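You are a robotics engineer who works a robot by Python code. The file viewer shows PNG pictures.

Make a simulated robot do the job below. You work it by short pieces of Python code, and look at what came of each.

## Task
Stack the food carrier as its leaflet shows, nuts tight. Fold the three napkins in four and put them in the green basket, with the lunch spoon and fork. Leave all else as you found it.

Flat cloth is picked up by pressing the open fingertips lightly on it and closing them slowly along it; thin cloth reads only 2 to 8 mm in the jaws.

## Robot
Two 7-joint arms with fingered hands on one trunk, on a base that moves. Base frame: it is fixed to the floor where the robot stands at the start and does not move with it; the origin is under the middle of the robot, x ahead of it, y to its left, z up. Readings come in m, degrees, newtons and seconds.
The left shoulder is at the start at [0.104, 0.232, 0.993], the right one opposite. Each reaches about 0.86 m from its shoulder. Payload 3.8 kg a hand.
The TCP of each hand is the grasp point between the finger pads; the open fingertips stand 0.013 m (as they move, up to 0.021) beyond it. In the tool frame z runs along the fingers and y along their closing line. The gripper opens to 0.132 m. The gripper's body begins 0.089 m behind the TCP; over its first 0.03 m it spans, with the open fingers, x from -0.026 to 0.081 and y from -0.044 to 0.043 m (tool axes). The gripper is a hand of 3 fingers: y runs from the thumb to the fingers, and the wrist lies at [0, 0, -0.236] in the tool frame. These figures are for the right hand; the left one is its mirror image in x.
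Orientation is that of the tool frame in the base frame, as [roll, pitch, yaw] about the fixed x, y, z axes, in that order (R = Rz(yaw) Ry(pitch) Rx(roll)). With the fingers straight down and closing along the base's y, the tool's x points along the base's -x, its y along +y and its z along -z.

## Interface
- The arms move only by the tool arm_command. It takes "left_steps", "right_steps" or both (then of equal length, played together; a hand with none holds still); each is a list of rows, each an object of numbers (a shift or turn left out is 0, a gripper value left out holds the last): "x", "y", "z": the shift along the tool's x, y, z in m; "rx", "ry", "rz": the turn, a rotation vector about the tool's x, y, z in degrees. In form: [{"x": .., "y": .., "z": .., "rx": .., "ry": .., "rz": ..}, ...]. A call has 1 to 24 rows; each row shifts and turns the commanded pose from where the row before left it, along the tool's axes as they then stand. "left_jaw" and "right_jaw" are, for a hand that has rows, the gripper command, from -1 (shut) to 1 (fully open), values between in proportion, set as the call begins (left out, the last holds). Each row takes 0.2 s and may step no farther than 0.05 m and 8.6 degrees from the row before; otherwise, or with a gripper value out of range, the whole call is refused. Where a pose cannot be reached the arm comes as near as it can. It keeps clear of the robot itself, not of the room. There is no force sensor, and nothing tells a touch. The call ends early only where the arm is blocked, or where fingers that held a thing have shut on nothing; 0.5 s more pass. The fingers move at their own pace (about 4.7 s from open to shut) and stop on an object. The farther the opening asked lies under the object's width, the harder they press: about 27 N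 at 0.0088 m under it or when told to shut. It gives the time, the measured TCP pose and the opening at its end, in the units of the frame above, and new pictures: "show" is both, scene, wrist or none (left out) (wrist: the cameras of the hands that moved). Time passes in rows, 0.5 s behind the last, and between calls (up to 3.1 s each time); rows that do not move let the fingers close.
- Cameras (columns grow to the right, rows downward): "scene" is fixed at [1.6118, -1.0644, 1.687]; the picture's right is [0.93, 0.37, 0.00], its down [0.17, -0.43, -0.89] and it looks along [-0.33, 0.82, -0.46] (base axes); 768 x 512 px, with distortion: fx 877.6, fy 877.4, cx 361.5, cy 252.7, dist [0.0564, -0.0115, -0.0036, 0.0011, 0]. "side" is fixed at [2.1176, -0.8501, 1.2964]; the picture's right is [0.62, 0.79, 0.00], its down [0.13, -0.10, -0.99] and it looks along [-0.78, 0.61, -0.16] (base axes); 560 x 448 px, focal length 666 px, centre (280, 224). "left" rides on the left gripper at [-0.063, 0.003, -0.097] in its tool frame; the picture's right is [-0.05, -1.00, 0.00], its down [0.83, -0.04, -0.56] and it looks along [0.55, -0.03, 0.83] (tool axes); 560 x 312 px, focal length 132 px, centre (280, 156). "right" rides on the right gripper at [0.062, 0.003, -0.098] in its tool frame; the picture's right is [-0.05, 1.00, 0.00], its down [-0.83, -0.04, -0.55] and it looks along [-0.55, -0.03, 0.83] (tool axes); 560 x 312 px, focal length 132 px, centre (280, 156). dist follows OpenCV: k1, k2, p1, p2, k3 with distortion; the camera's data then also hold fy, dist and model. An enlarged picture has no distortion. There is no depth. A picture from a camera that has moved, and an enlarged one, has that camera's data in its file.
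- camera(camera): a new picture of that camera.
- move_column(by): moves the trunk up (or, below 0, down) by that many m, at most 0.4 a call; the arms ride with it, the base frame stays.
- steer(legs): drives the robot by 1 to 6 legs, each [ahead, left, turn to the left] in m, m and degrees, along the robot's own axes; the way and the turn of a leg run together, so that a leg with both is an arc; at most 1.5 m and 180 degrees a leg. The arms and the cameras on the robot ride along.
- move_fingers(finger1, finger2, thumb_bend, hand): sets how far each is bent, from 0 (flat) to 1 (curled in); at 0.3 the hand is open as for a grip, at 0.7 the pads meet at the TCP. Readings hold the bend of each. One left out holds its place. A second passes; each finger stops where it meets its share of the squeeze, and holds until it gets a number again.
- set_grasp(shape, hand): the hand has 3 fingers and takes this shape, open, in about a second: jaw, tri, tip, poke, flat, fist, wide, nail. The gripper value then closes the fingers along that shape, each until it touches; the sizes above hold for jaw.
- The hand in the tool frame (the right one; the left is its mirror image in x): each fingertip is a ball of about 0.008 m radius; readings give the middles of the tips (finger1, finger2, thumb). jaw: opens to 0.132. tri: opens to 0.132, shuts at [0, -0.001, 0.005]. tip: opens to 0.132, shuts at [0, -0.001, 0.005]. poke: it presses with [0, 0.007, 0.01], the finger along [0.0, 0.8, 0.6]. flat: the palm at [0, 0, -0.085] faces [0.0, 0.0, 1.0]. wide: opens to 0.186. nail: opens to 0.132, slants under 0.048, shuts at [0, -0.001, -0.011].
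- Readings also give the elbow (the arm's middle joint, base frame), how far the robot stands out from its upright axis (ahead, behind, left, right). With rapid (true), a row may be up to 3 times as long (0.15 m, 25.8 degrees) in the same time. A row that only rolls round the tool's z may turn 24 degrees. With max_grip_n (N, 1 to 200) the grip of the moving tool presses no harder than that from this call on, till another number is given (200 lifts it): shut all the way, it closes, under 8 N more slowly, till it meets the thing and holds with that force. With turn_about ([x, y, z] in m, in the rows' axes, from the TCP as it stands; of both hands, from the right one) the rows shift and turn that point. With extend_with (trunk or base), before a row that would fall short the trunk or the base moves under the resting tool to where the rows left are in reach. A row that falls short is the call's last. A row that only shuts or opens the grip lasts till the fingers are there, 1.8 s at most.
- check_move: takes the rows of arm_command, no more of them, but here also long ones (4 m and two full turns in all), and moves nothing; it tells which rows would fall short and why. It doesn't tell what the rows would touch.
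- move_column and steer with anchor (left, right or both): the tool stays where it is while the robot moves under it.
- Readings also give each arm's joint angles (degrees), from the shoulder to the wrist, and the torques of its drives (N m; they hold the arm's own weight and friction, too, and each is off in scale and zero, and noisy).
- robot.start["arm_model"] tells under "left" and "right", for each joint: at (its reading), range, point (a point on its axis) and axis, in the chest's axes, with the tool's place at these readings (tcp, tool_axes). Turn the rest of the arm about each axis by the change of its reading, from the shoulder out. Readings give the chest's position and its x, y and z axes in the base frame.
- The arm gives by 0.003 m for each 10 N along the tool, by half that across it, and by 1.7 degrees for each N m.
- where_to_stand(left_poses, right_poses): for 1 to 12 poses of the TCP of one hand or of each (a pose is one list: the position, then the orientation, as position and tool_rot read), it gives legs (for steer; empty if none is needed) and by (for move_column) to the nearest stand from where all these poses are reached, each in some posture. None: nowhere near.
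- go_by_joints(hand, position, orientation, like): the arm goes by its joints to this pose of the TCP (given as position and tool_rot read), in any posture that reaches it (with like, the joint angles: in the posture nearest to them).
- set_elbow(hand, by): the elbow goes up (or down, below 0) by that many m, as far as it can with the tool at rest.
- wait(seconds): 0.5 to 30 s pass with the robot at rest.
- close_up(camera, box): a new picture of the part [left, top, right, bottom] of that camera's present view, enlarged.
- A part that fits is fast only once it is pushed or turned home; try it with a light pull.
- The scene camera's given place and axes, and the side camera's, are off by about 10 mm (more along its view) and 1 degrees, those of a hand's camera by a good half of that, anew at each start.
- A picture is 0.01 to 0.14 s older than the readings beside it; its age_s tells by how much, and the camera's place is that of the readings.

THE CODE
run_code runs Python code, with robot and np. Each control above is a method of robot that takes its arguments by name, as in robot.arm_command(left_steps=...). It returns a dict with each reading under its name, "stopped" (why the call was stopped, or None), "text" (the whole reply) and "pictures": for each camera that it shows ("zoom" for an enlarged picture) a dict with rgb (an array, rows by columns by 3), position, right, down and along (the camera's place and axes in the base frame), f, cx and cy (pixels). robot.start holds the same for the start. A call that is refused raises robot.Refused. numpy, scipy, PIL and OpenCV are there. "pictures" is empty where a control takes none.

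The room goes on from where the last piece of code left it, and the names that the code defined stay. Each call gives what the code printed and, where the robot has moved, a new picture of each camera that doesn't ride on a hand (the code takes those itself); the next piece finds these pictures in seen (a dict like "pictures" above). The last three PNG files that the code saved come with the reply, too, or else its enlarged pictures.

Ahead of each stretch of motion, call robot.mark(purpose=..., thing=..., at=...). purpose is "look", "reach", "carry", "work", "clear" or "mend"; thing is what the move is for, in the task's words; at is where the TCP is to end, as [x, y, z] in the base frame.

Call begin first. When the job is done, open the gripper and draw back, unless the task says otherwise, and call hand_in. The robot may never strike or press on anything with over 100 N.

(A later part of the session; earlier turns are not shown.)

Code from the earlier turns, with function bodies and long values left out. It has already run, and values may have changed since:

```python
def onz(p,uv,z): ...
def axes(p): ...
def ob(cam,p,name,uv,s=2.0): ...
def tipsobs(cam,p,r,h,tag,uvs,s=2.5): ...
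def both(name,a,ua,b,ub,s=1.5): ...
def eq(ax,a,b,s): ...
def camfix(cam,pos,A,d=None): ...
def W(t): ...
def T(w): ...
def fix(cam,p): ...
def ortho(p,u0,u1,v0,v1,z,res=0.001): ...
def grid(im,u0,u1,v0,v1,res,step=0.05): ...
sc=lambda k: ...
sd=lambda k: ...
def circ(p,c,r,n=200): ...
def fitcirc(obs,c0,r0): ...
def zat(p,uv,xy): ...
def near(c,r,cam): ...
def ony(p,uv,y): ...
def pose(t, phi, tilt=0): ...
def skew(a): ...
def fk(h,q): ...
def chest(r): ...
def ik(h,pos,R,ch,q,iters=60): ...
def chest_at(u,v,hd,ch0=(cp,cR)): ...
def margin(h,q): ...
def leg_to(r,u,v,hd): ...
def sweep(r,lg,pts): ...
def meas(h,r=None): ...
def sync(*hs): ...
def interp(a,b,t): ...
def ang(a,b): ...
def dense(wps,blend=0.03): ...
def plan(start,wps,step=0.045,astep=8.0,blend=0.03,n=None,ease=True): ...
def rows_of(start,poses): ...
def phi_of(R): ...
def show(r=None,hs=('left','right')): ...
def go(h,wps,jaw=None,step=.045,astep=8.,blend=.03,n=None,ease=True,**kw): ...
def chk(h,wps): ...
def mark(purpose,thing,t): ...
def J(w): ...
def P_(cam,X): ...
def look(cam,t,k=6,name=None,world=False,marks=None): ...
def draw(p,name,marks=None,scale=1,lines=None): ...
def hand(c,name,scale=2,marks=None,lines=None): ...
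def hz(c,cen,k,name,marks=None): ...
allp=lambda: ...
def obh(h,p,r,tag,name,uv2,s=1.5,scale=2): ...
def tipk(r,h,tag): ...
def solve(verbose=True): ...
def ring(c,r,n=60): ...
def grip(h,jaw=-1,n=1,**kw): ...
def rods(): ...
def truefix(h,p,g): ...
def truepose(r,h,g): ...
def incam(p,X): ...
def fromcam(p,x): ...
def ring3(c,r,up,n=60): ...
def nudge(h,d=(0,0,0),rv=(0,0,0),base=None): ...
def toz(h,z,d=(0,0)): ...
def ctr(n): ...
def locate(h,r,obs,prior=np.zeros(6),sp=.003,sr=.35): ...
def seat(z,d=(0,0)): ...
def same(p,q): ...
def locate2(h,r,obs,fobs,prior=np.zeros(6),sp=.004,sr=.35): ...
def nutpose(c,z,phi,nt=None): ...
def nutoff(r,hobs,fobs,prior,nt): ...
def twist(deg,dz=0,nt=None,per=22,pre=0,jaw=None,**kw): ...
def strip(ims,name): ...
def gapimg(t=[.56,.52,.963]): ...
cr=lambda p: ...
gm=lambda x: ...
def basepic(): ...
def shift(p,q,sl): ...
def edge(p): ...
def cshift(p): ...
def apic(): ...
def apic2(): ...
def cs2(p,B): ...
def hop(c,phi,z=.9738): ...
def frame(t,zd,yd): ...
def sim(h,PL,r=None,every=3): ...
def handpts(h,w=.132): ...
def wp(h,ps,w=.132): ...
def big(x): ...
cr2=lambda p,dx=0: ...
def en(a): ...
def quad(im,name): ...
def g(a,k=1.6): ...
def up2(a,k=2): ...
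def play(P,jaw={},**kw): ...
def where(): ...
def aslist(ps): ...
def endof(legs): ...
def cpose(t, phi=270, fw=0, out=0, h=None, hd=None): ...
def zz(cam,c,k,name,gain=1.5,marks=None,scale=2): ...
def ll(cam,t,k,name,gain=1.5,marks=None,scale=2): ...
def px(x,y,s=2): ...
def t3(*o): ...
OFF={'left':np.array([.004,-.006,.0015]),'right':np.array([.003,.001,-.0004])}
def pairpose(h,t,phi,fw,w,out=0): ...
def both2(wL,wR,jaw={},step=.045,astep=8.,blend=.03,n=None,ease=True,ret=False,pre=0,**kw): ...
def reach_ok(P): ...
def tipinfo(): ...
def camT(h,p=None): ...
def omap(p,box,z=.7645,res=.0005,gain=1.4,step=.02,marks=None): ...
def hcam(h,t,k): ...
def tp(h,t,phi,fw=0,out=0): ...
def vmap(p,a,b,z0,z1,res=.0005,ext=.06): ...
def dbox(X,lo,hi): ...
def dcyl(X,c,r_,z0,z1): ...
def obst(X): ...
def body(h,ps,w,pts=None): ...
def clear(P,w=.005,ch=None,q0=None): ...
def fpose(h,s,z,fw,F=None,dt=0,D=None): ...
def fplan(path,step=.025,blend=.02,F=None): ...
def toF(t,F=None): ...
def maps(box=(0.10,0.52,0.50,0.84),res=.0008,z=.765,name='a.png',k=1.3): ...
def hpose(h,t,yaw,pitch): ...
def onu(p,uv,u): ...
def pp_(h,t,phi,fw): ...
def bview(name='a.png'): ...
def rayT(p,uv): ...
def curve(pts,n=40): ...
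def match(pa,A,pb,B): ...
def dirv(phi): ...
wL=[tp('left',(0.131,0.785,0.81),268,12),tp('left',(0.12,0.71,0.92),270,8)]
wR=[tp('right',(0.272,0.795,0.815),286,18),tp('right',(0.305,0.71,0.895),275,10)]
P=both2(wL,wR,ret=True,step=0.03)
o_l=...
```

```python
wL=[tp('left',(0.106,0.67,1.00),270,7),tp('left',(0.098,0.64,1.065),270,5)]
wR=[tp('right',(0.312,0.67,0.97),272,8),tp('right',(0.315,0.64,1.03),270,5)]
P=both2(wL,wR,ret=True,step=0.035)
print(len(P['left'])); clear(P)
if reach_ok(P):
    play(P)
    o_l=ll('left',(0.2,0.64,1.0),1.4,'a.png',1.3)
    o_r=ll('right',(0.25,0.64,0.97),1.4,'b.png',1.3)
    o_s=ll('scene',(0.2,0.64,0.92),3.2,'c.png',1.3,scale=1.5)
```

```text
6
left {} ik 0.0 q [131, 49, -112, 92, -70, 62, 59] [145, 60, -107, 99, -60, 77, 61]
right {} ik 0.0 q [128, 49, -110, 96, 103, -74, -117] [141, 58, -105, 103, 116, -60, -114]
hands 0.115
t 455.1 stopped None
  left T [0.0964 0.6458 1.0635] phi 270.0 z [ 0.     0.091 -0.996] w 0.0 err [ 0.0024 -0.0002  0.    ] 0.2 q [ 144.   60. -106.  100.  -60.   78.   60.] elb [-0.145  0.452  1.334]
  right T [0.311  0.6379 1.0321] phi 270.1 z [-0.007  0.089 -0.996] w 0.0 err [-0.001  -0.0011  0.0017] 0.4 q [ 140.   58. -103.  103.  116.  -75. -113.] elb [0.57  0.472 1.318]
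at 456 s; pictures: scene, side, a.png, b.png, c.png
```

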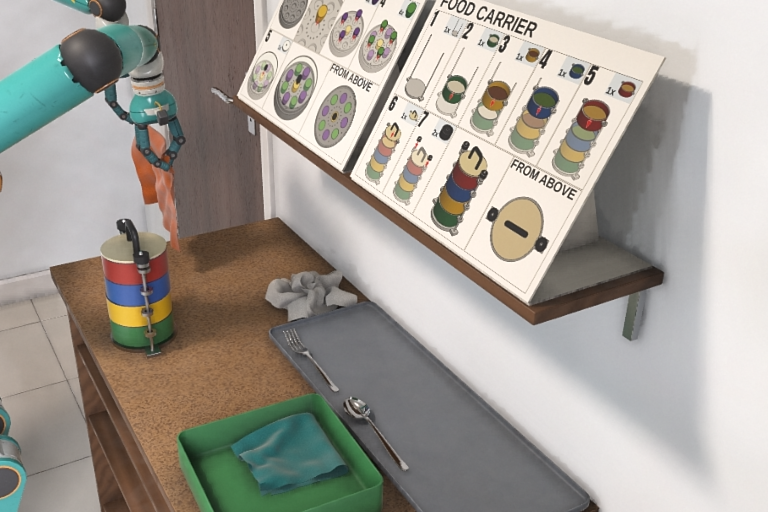

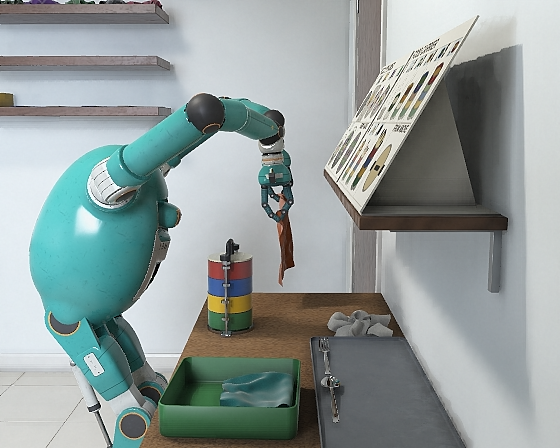

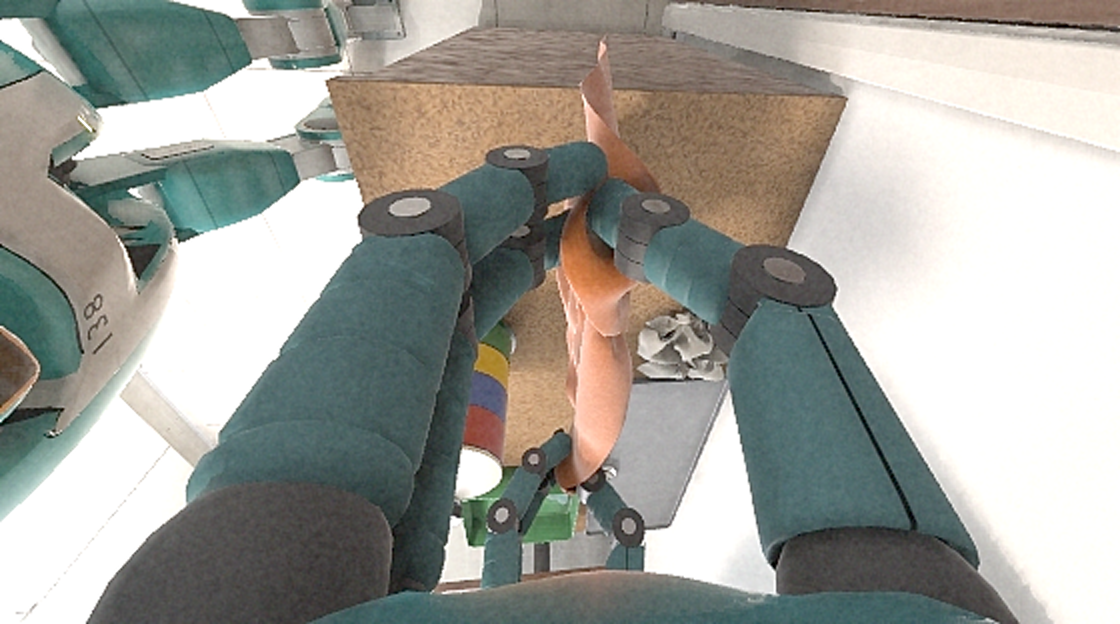

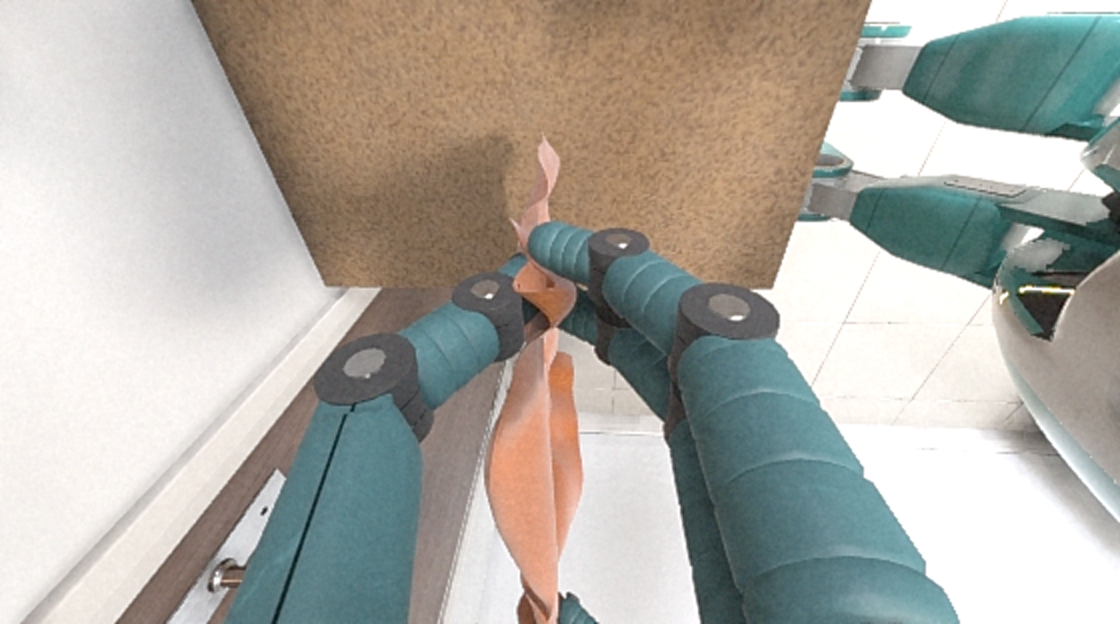

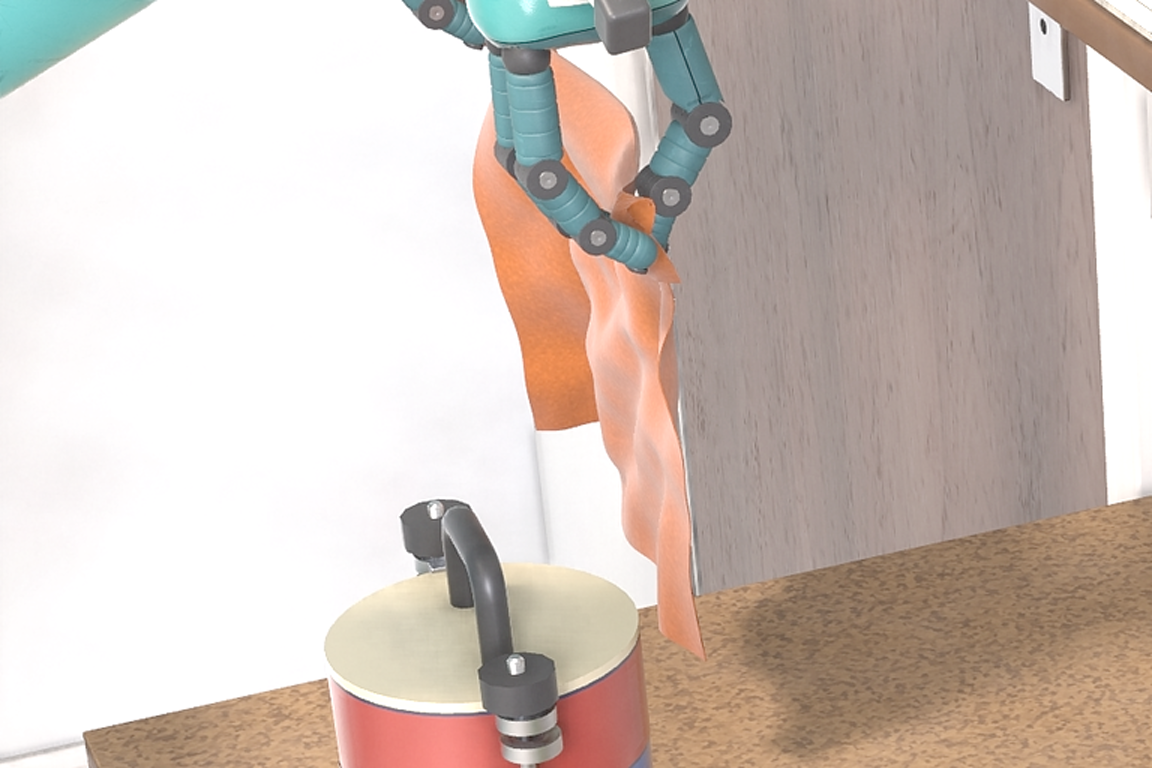

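```python
o_d=ll('side',(0.2,0.64,0.93),4,'c.png',1.4)
print('BL',t3((o_l,px(603,37)),(o_s,px(537,430,1.5))))
print('BL',t3((o_l,px(603,37)),(o_r,px(565,355))))
print('BR',t3((o_r,px(545,136)),(o_s,px(705,660,1.5))))
o_l2=ll('left',(0.11,0.64,1.04),3.5,'a.png',1.4)
o_r2=ll('right',(0.12,0.64,1.0),4,'b.png',1.3)
tipinfo()
```

```text
[0.0644 0.666  0.8403] [0.0102, 0.0102]
BL [0.0644 0.666  0.8403]
[0.0686 0.6631 0.8248] [0.0151, 0.0151]
BL [0.0686 0.6631 0.8248]
[0.3103 0.6567 0.8277] [0.0012, 0.0012]
BR [0.3103 0.6567 0.8277]
left [[0.0885, 0.6366, 1.0596], [0.1122, 0.6358, 1.0598], [0.0999, 0.6452, 1.0613]] [15.38, 3.18, 5.04, -3.75, -0.51, 1.41, 0.08] [0.71, 0.71, 0.7]
right [[0.3261, 0.6376, 1.0264], [0.302, 0.6352, 1.0263], [0.3138, 0.6454, 1.0281]] [16.06, 3.6, 3.65, -4.12, -0.44, -1.06, -0.08] [0.72, 0.71, 0.7]
at 458 s; pictures: c.png, a.png, b.png
```

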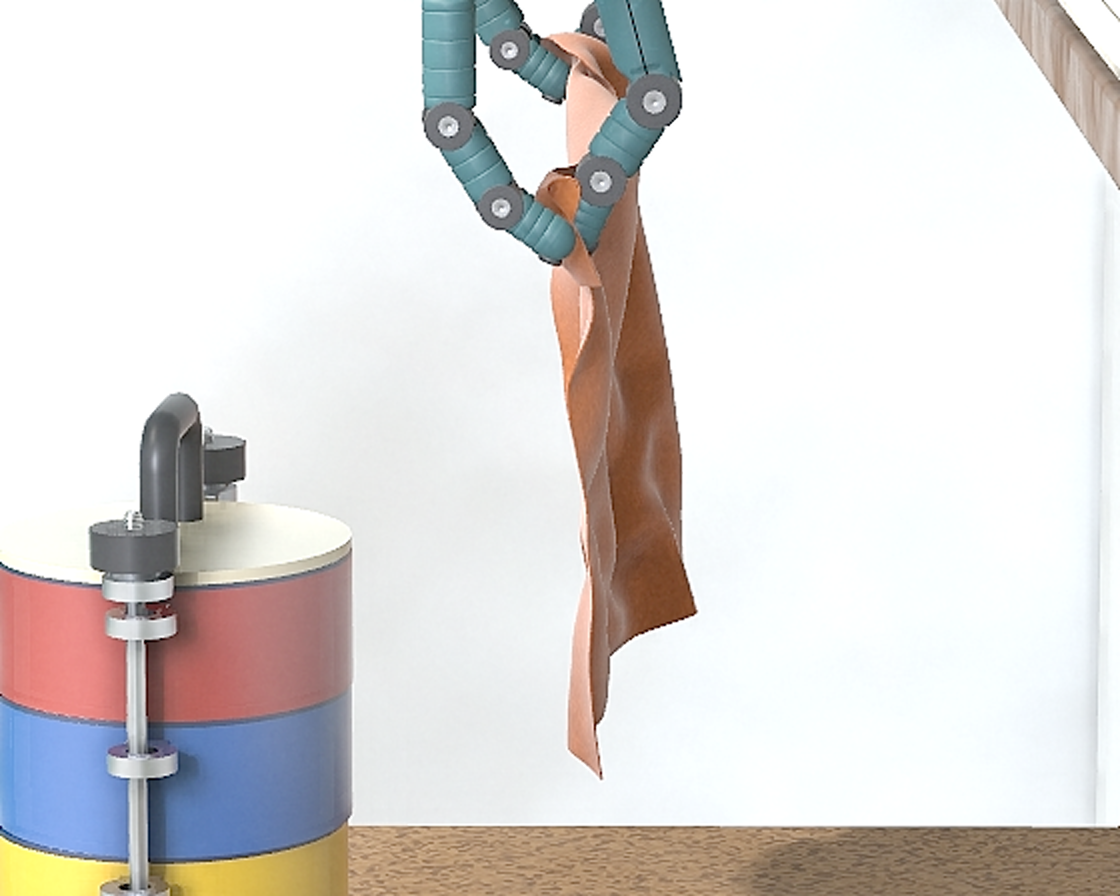

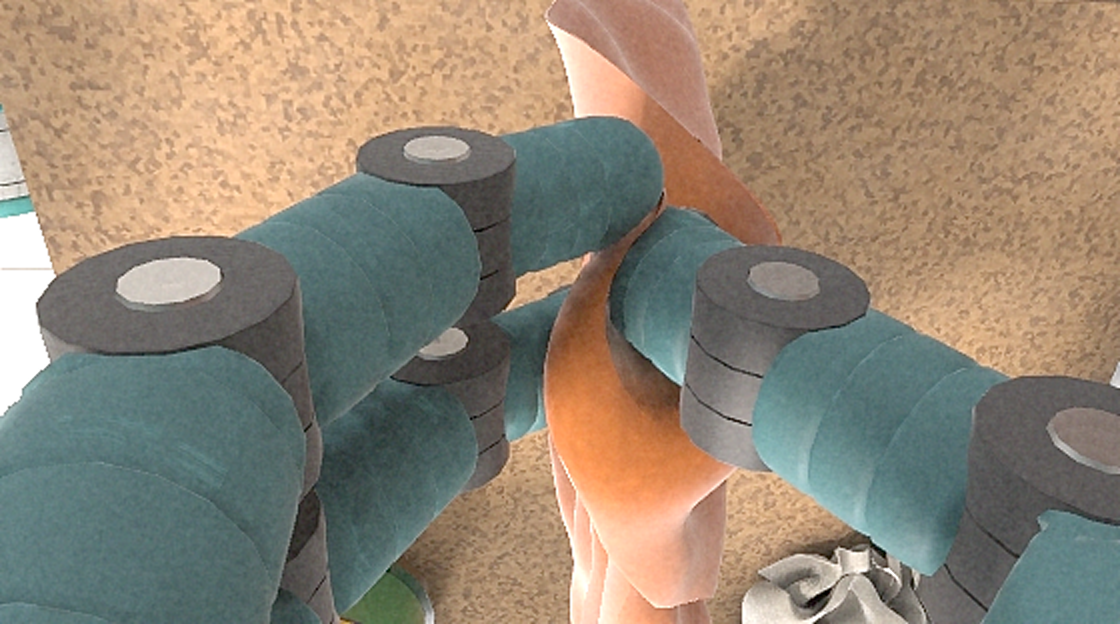

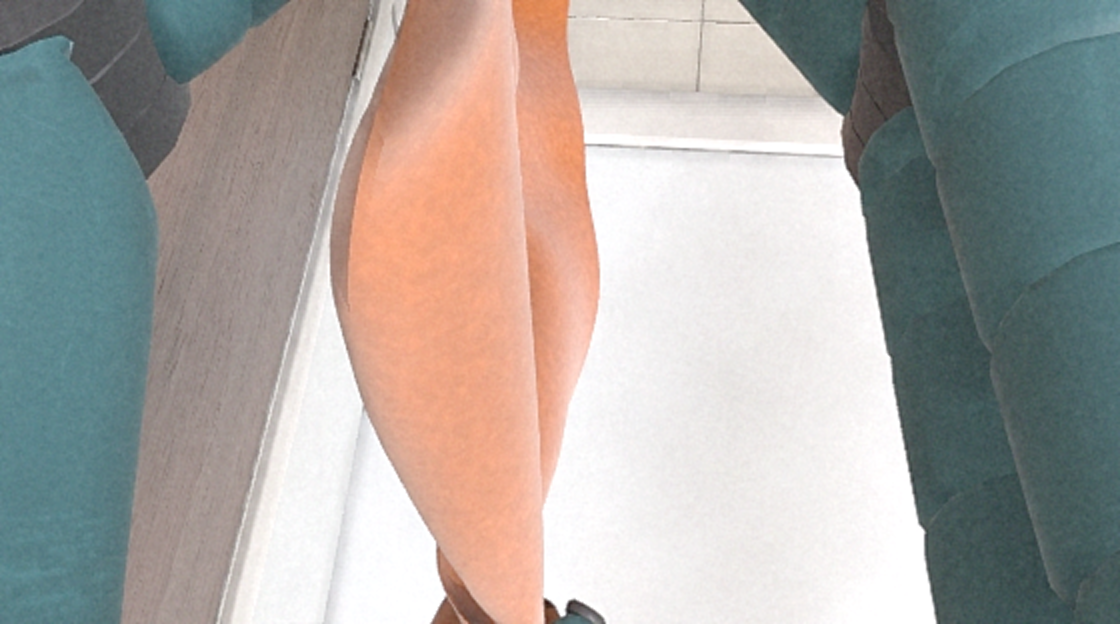

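```python
o_l=ll('left',(0.07,0.66,0.84),4,'a.png',1.3)
o_r=ll('right',(0.2,0.65,0.84),2.5,'b.png',1.3)
o_s=ll('scene',(0.2,0.64,0.92),3.2,'c.png',1.3,scale=1.5)
print('BR',t3((o_d,px(602,778)),(o_s,px(705,660,1.5))))
```

```text
[0.3118 0.6558 0.8297] [0.0013, 0.0013]
BR [0.3118 0.6558 0.8297]
at 458 s; pictures: a.png, b.png, c.png
```

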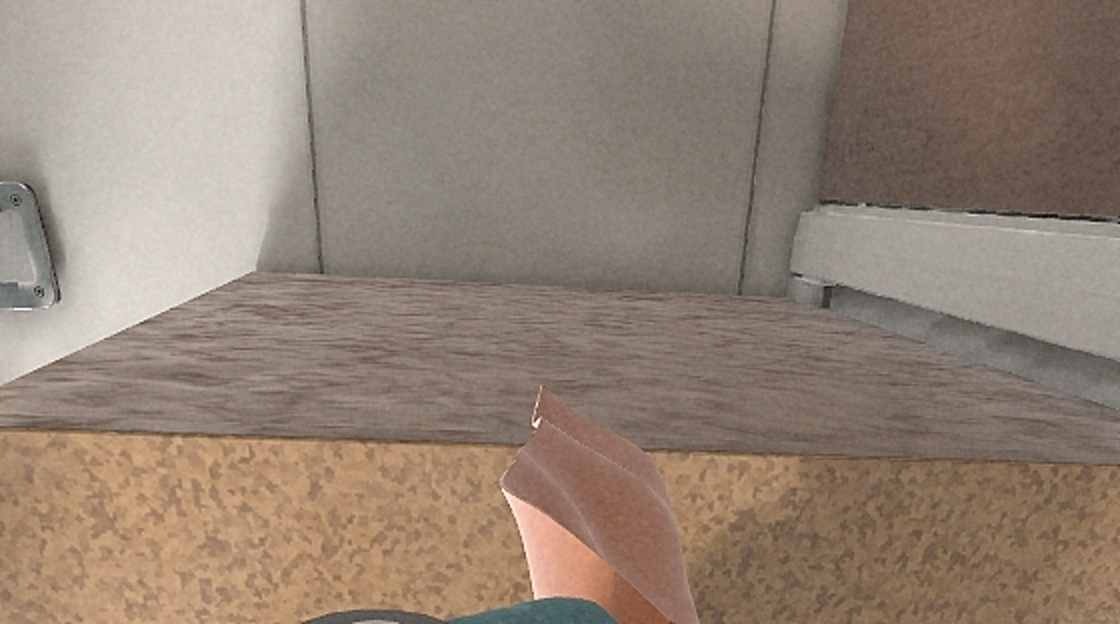

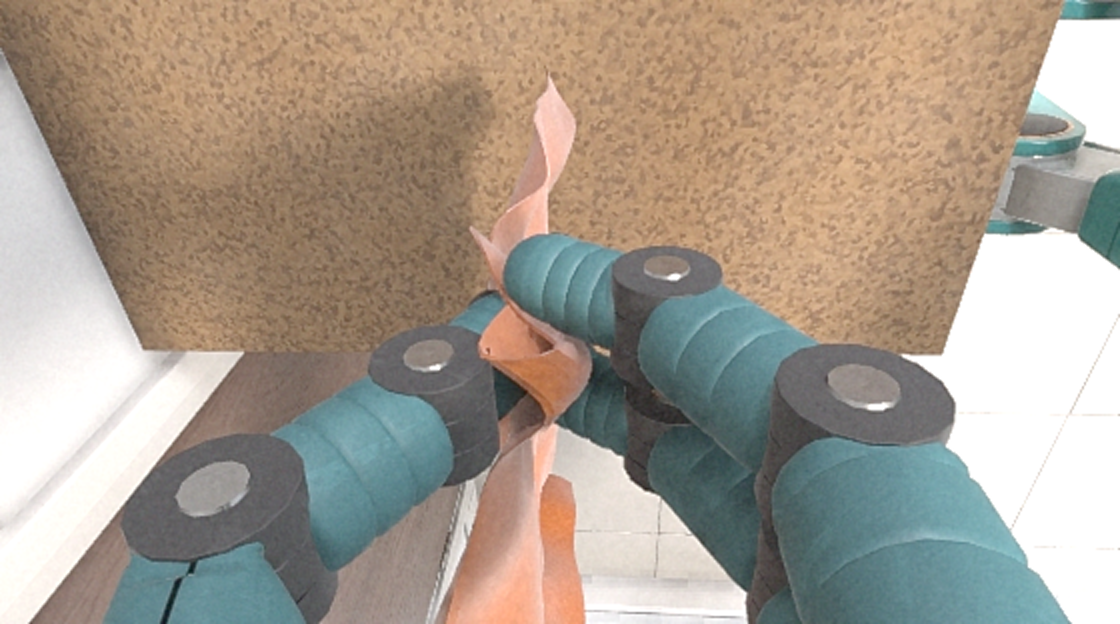

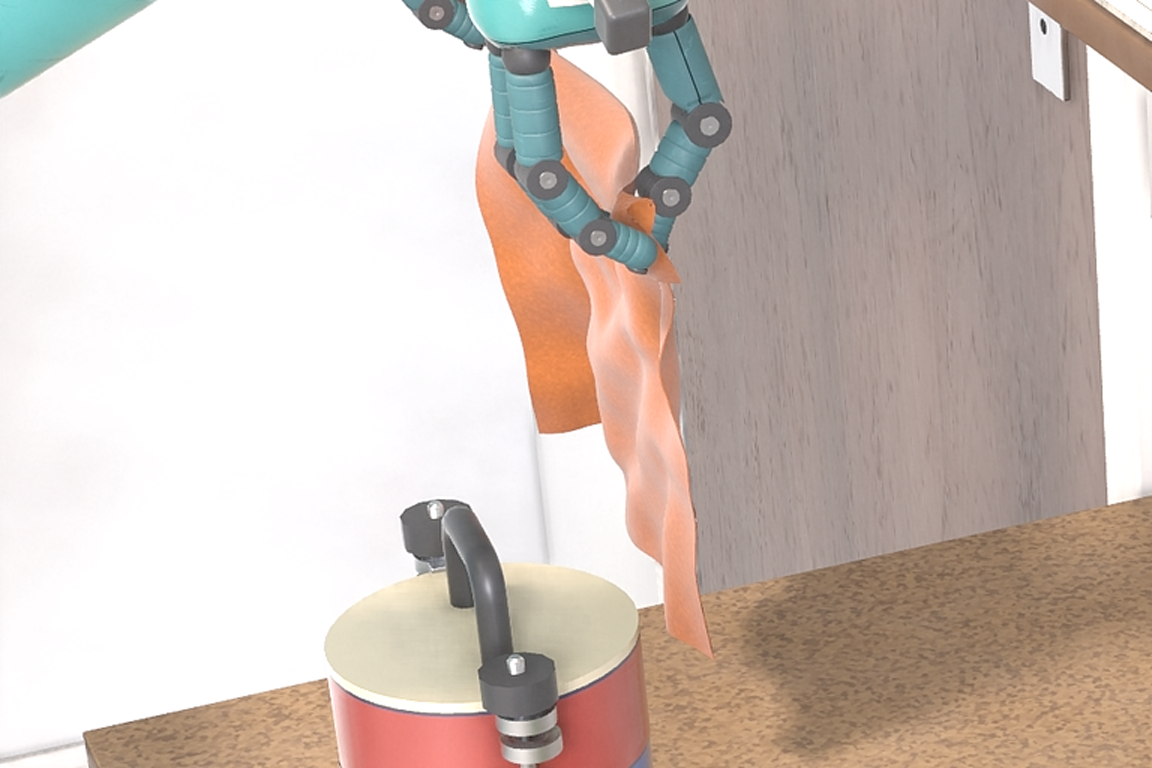

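```python
o_d=ll('side',(0.2,0.64,0.93),4,'c.png',1.4)
print('BL',t3((o_l,px(541,386)),(o_s,px(538,432,1.5))))
print('BL',t3((o_l,px(541,386)),(o_d,px(697,612))))
print('BL',t3((o_l,px(541,386)),(o_r,px(548,476))))
print('BR',t3((o_r,px(549,72)),(o_s,px(714,659,1.5))))
print('TR',t3((o_r,px(471,228)),(o_s,px(680,282,1.5))))
```

```text
[0.0867 0.6525 0.8487] [0.0021, 0.0021]
BL [0.0867 0.6525 0.8487]
[0.0884 0.6739 0.8412] [0.0187, 0.0187]
BL [0.0884 0.6739 0.8412]
[0.0879 0.6579 0.8449] [0.0029, 0.0029]
BL [0.0879 0.6579 0.8449]
[0.3154 0.6548 0.8304] [0.0031, 0.0031]
BR [0.3154 0.6548 0.8304]
[0.3246 0.655  1.0117] [0.0013, 0.0013]
TR [0.3246 0.655  1.0117]
at 458 s; pictures: c.png
```

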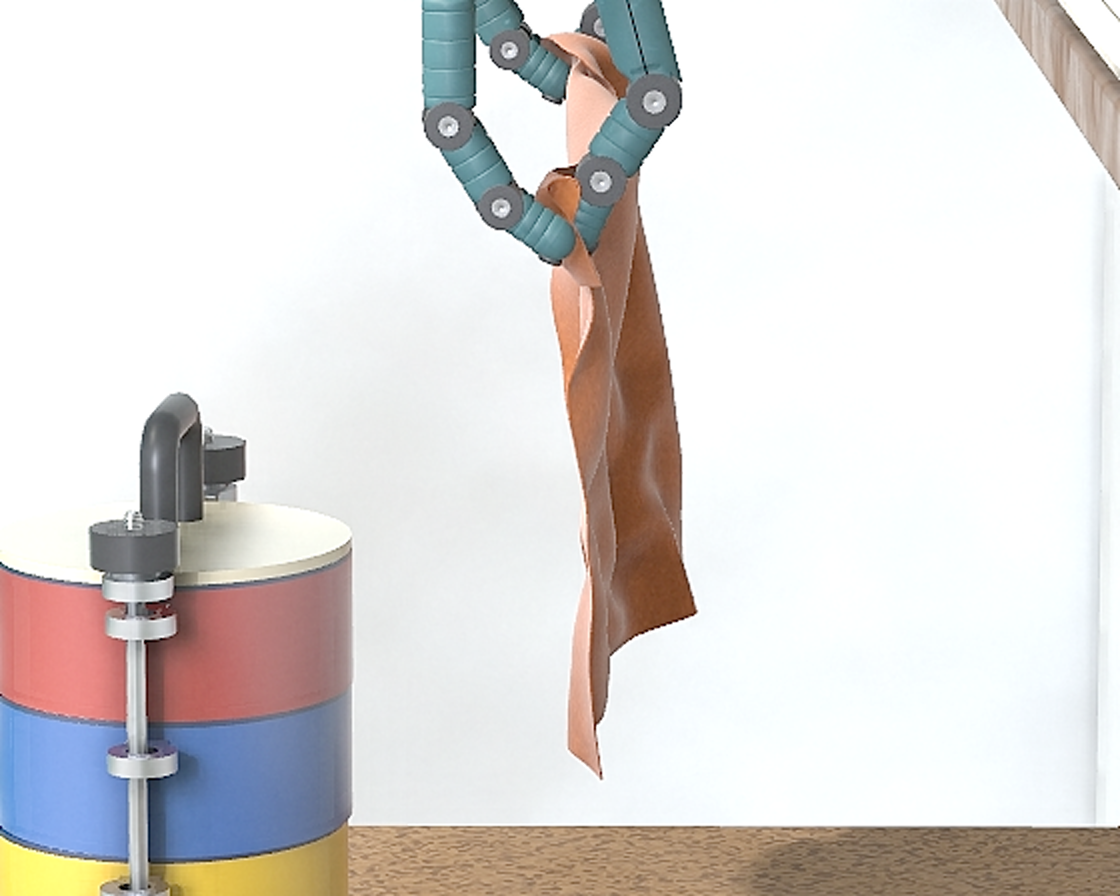

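```python
print(t3((o_l2,px(778,245)),(o_d,px(697,612))))
o,d=rayT(o_d,px(697,612))
pts=[o+d*((u-o[0])/d[0]) for u in (0.08,0.12,0.16,0.2,0.24)]
print(np.round(pts,3))
o_l=ll('left',(0.14,0.68,0.9),2.6,'a.png',1.4,marks=[W(p) for p in pts])
o_r=ll('right',(0.14,0.68,0.9),4,'b.png',1.3,marks=[W(p) for p in pts])
o_s=ll('scene',(0.14,0.64,1.0),7,'c.png',1.3,scale=1.5)
```

```text
[0.184  0.7089 0.8688] [0.018, 0.018]
[0.184  0.7089 0.8688]
[[0.08  0.693 0.841]
 [0.12  0.692 0.849]
 [0.16  0.692 0.858]
 [0.2   0.692 0.867]
 [0.24  0.691 0.876]]
at 458 s; pictures: a.png, b.png, c.png
```

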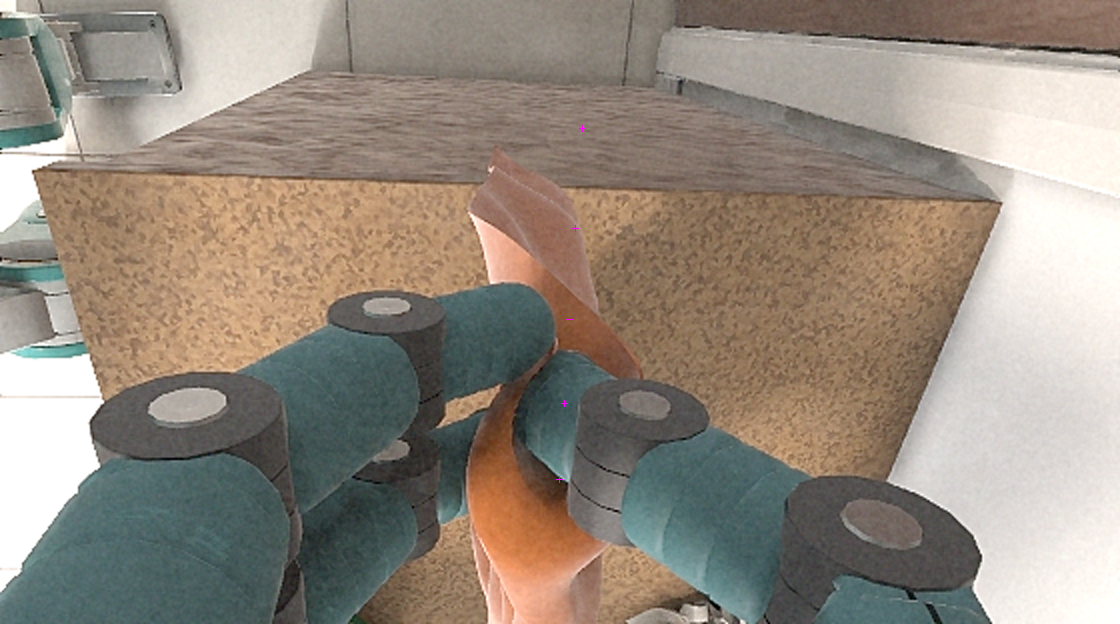

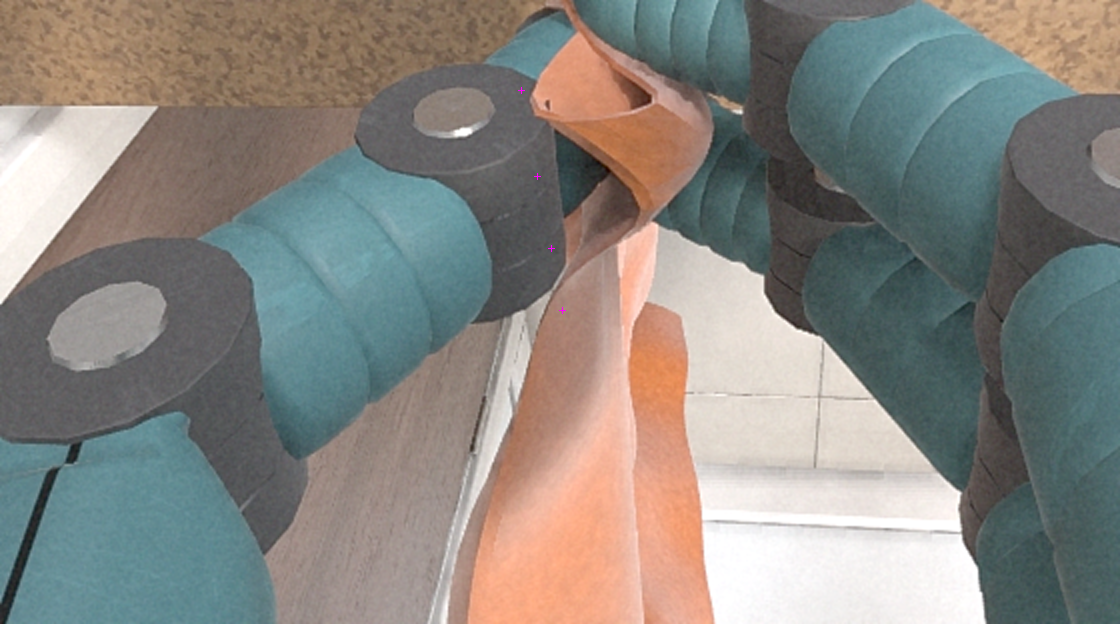

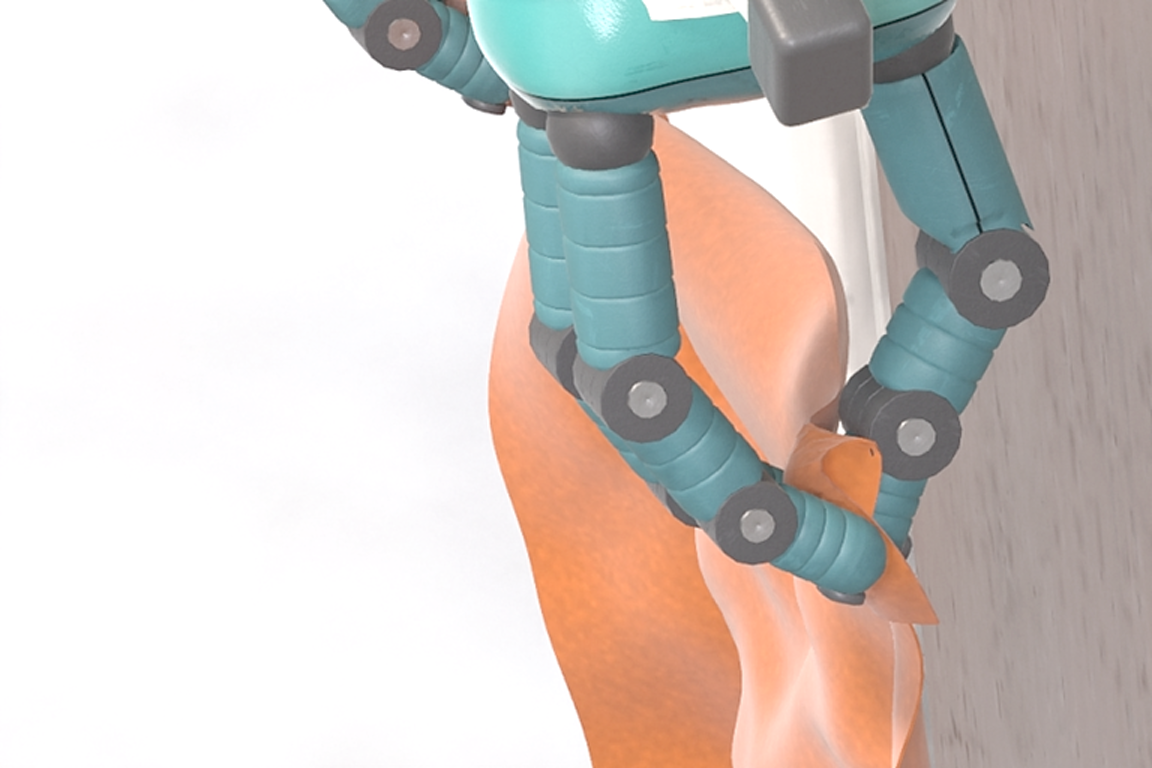

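```python
FF={'o':np.array([0.2055,0.612]),'a':0.0,'D':0.213}
print(T(fpose('left',0,.2,0)[0])+OFF['left'],T(fpose('right',0,.2,0)[0])+OFF['right'])
pL=[(-.012,.26,5),(-.022,.225,5),(0,.198,6),(.06,.176,12),(.11,.14,15),(.145,.10,15)]
pR=[(-.012,.238,5),(-.022,.210,5),(0,.183,6),(.058,.162,12),(.105,.127,15),(.138,.090,15)]
P=both2([fpose('left',*a) for a in pL],[fpose('right',*a) for a in pR],ret=True,step=0.025,blend=0.02)
print(len(P['left']),[round(float(np.linalg.norm(a[0]-b[0])),3) for a,b in zip(P['left'],P['right'])]); clear(P)
print(reach_ok(P))
```

```text
[0.099  0.612  0.9697] [0.312  0.612  0.9697]
13 [0.219, 0.217, 0.215, 0.215, 0.215, 0.215, 0.214, 0.215, 0.215, 0.215, 0.215, 0.215, 0.215]
left {} ik 0.0 q [123, 47, -114, 86, -82, 53, 62] [144, 63, -106, 115, -61, 76, 71]
right {'carrier': (0.074, 4, 18), 'shelf': (0.078, 12, 25)} ik 0.0 q [122, 45, -112, 89, 94, -74, -111] [140, 59, -104, 116, 115, -54, -102]
hands 0.137
True
at 458 s; pictures: scene, side
```

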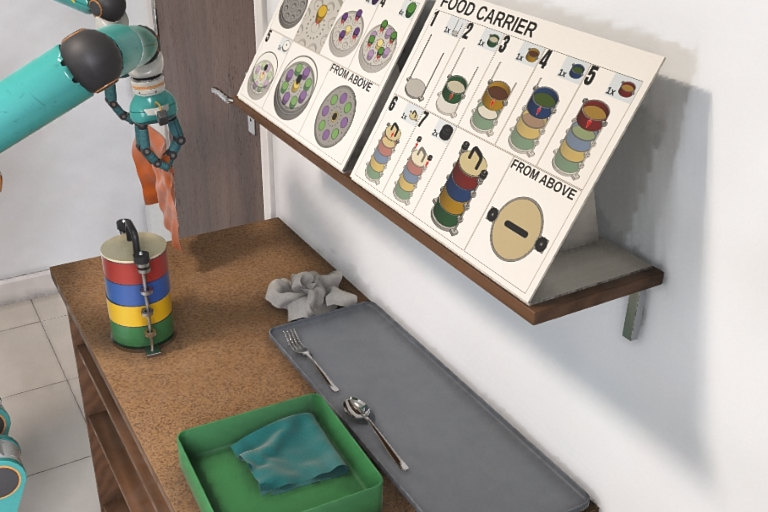

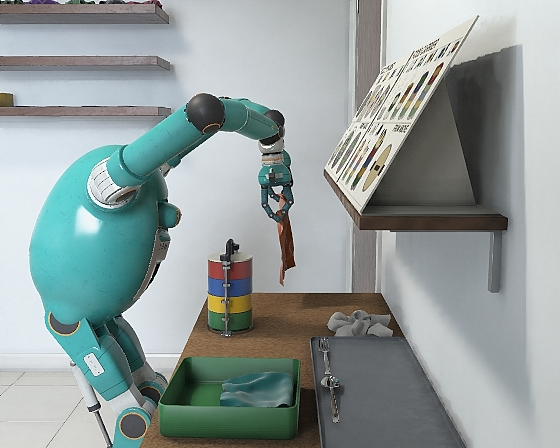

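```python
mark('work','orange napkin',(0.312,0.75,0.86))
play(P)
maps((0.04,0.42,0.56,0.80),res=0.0007)
o_l=ll('left',(0.14,0.68,0.77),1.8,'b.png',1.3)
o_r=ll('right',(0.26,0.68,0.77),1.8,'c.png',1.3)
```

```text
t 460.9 stopped None
  left T [0.0956 0.7611 0.8672] phi 270.1 z [-0.     0.25  -0.968] w 0.0 err [ 0.0006 -0.0001 -0.0008] 0.5 q [ 124.   46. -115.   86.  -80.   53.   62.] elb [-0.1    0.522  1.232]
  right T [0.3094 0.7466 0.8599] phi 269.9 z [-0.001  0.259 -0.966] w 0.0 err [ 0.0004 -0.0005  0.    ] 0.1 q [ 123.   45. -112.   89.   95.  -54. -111.] elb [0.525 0.53  1.226]
at 461 s; pictures: scene, side, a.png, b.png, c.png
```

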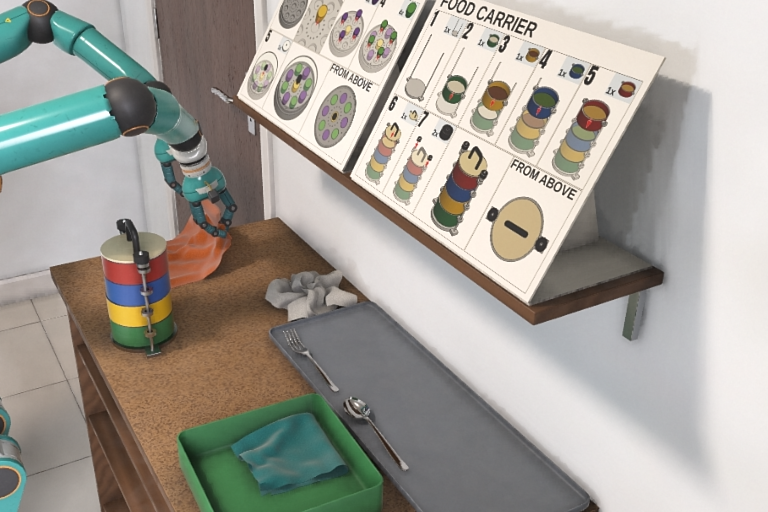

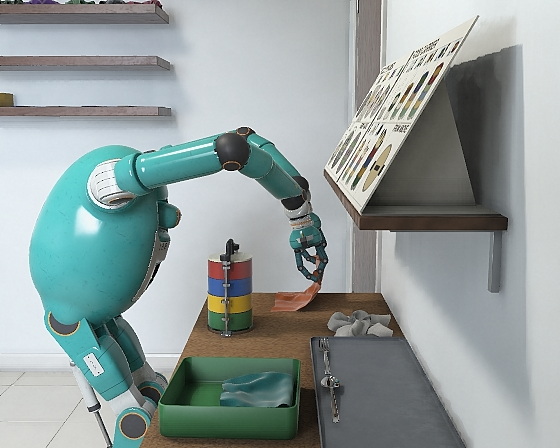

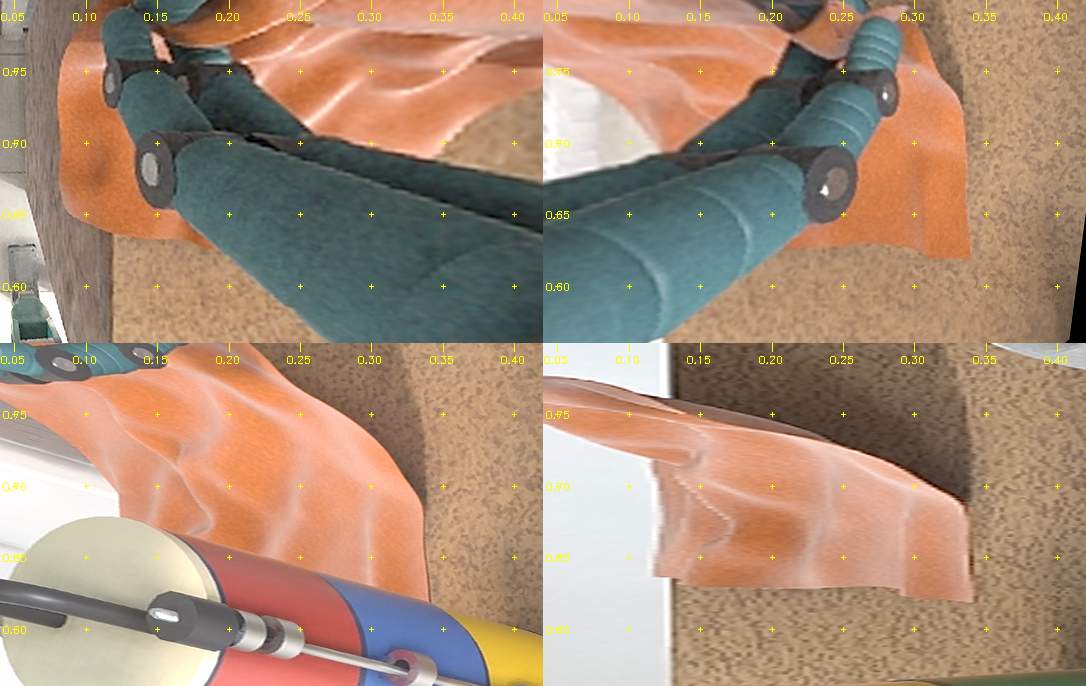

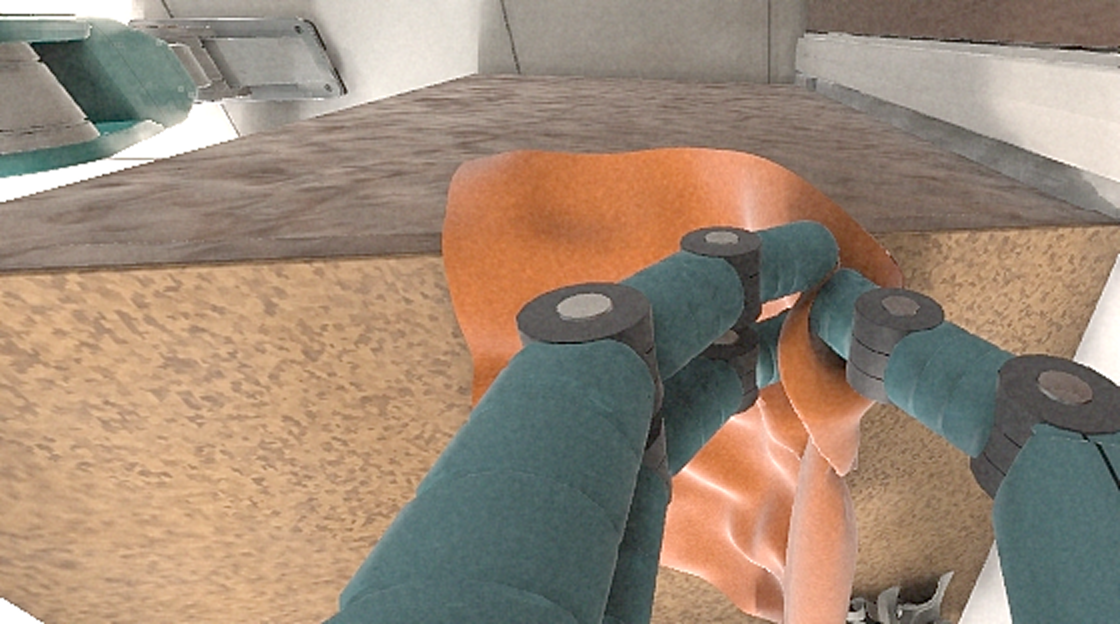

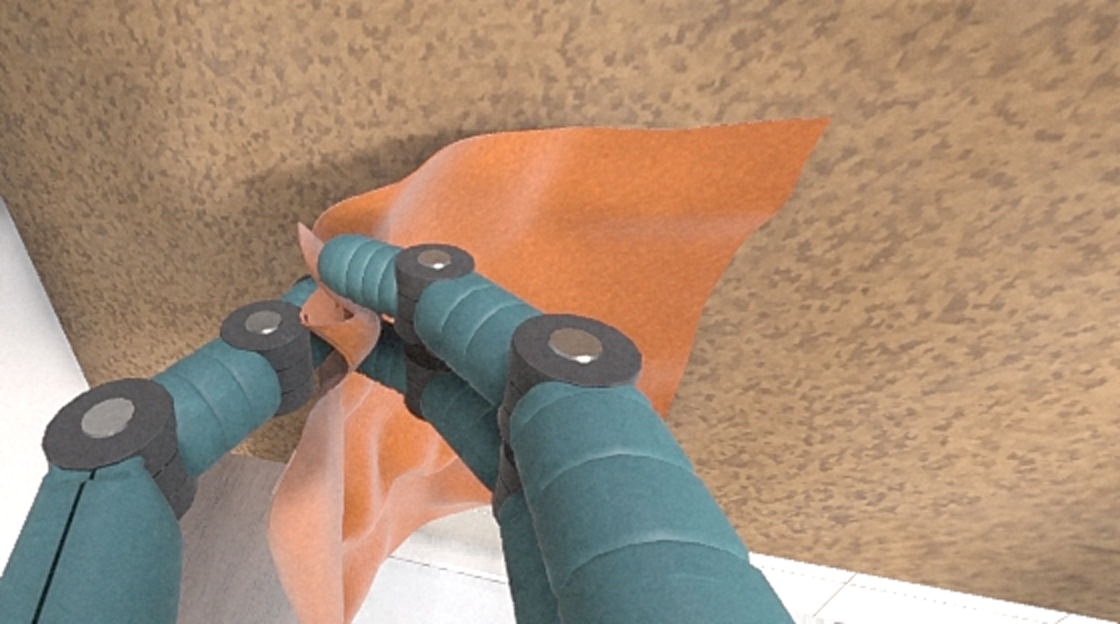

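```python
FF={'o':np.array([0.2125,0.63]),'a':0.0,'D':0.213}
pL=[(.108,.09,10),(.075,.07,0),(.048,.05,-8),(.056,.020,-8)]
pR=[(.104,.08,10),(.074,.062,0),(.050,.045,-8),(.058,.018,-8)]
P=both2([fpose('left',*a) for a in pL],[fpose('right',*a) for a in pR],ret=True,step=0.02,blend=0.02)
print(len(P['left'])); clear(P)
if reach_ok(P):
    mark('work','orange napkin',(0.319,0.688,0.788))
    play(P)
    maps((0.04,0.42,0.56,0.80),res=0.0007)
    o_l=ll('left',(0.14,0.68,0.77),1.8,'b.png',1.3)
    o_r=ll('right',(0.28,0.68,0.77),1.8,'c.png',1.3)
```

```text
7
left {} ik 0.0002 q [113, 40, -114, 74, -79, 54, 47] [124, 46, -111, 86, -63, 65, 61]
right {'shelf': (0.073, 2, 25)} ik 0.0001 q [112, 40, -112, 76, 97, -66, -129] [122, 45, -108, 89, 114, -55, -113]
hands 0.137
t 462.7 stopped None
  left T [0.1032 0.6932 0.7886] phi 270.0 z [ 0.003 -0.139 -0.99 ] w 0.0 err [0.0012 0.0003 0.0005] 0.2 q [ 112.   40. -110.   74.  -64.   65.   47.] elb [-0.082  0.538  1.165]
  right T [0.3163 0.6877 0.7889] phi 270.3 z [-0.003 -0.139 -0.99 ] w 0.0 err [ 0.0003 -0.0003  0.0009] 0.4 q [ 111.   40. -108.   76.  113.  -66. -129.] elb [0.515 0.543 1.161]
at 463 s; pictures: scene, side, a.png, b.png, c.png
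```

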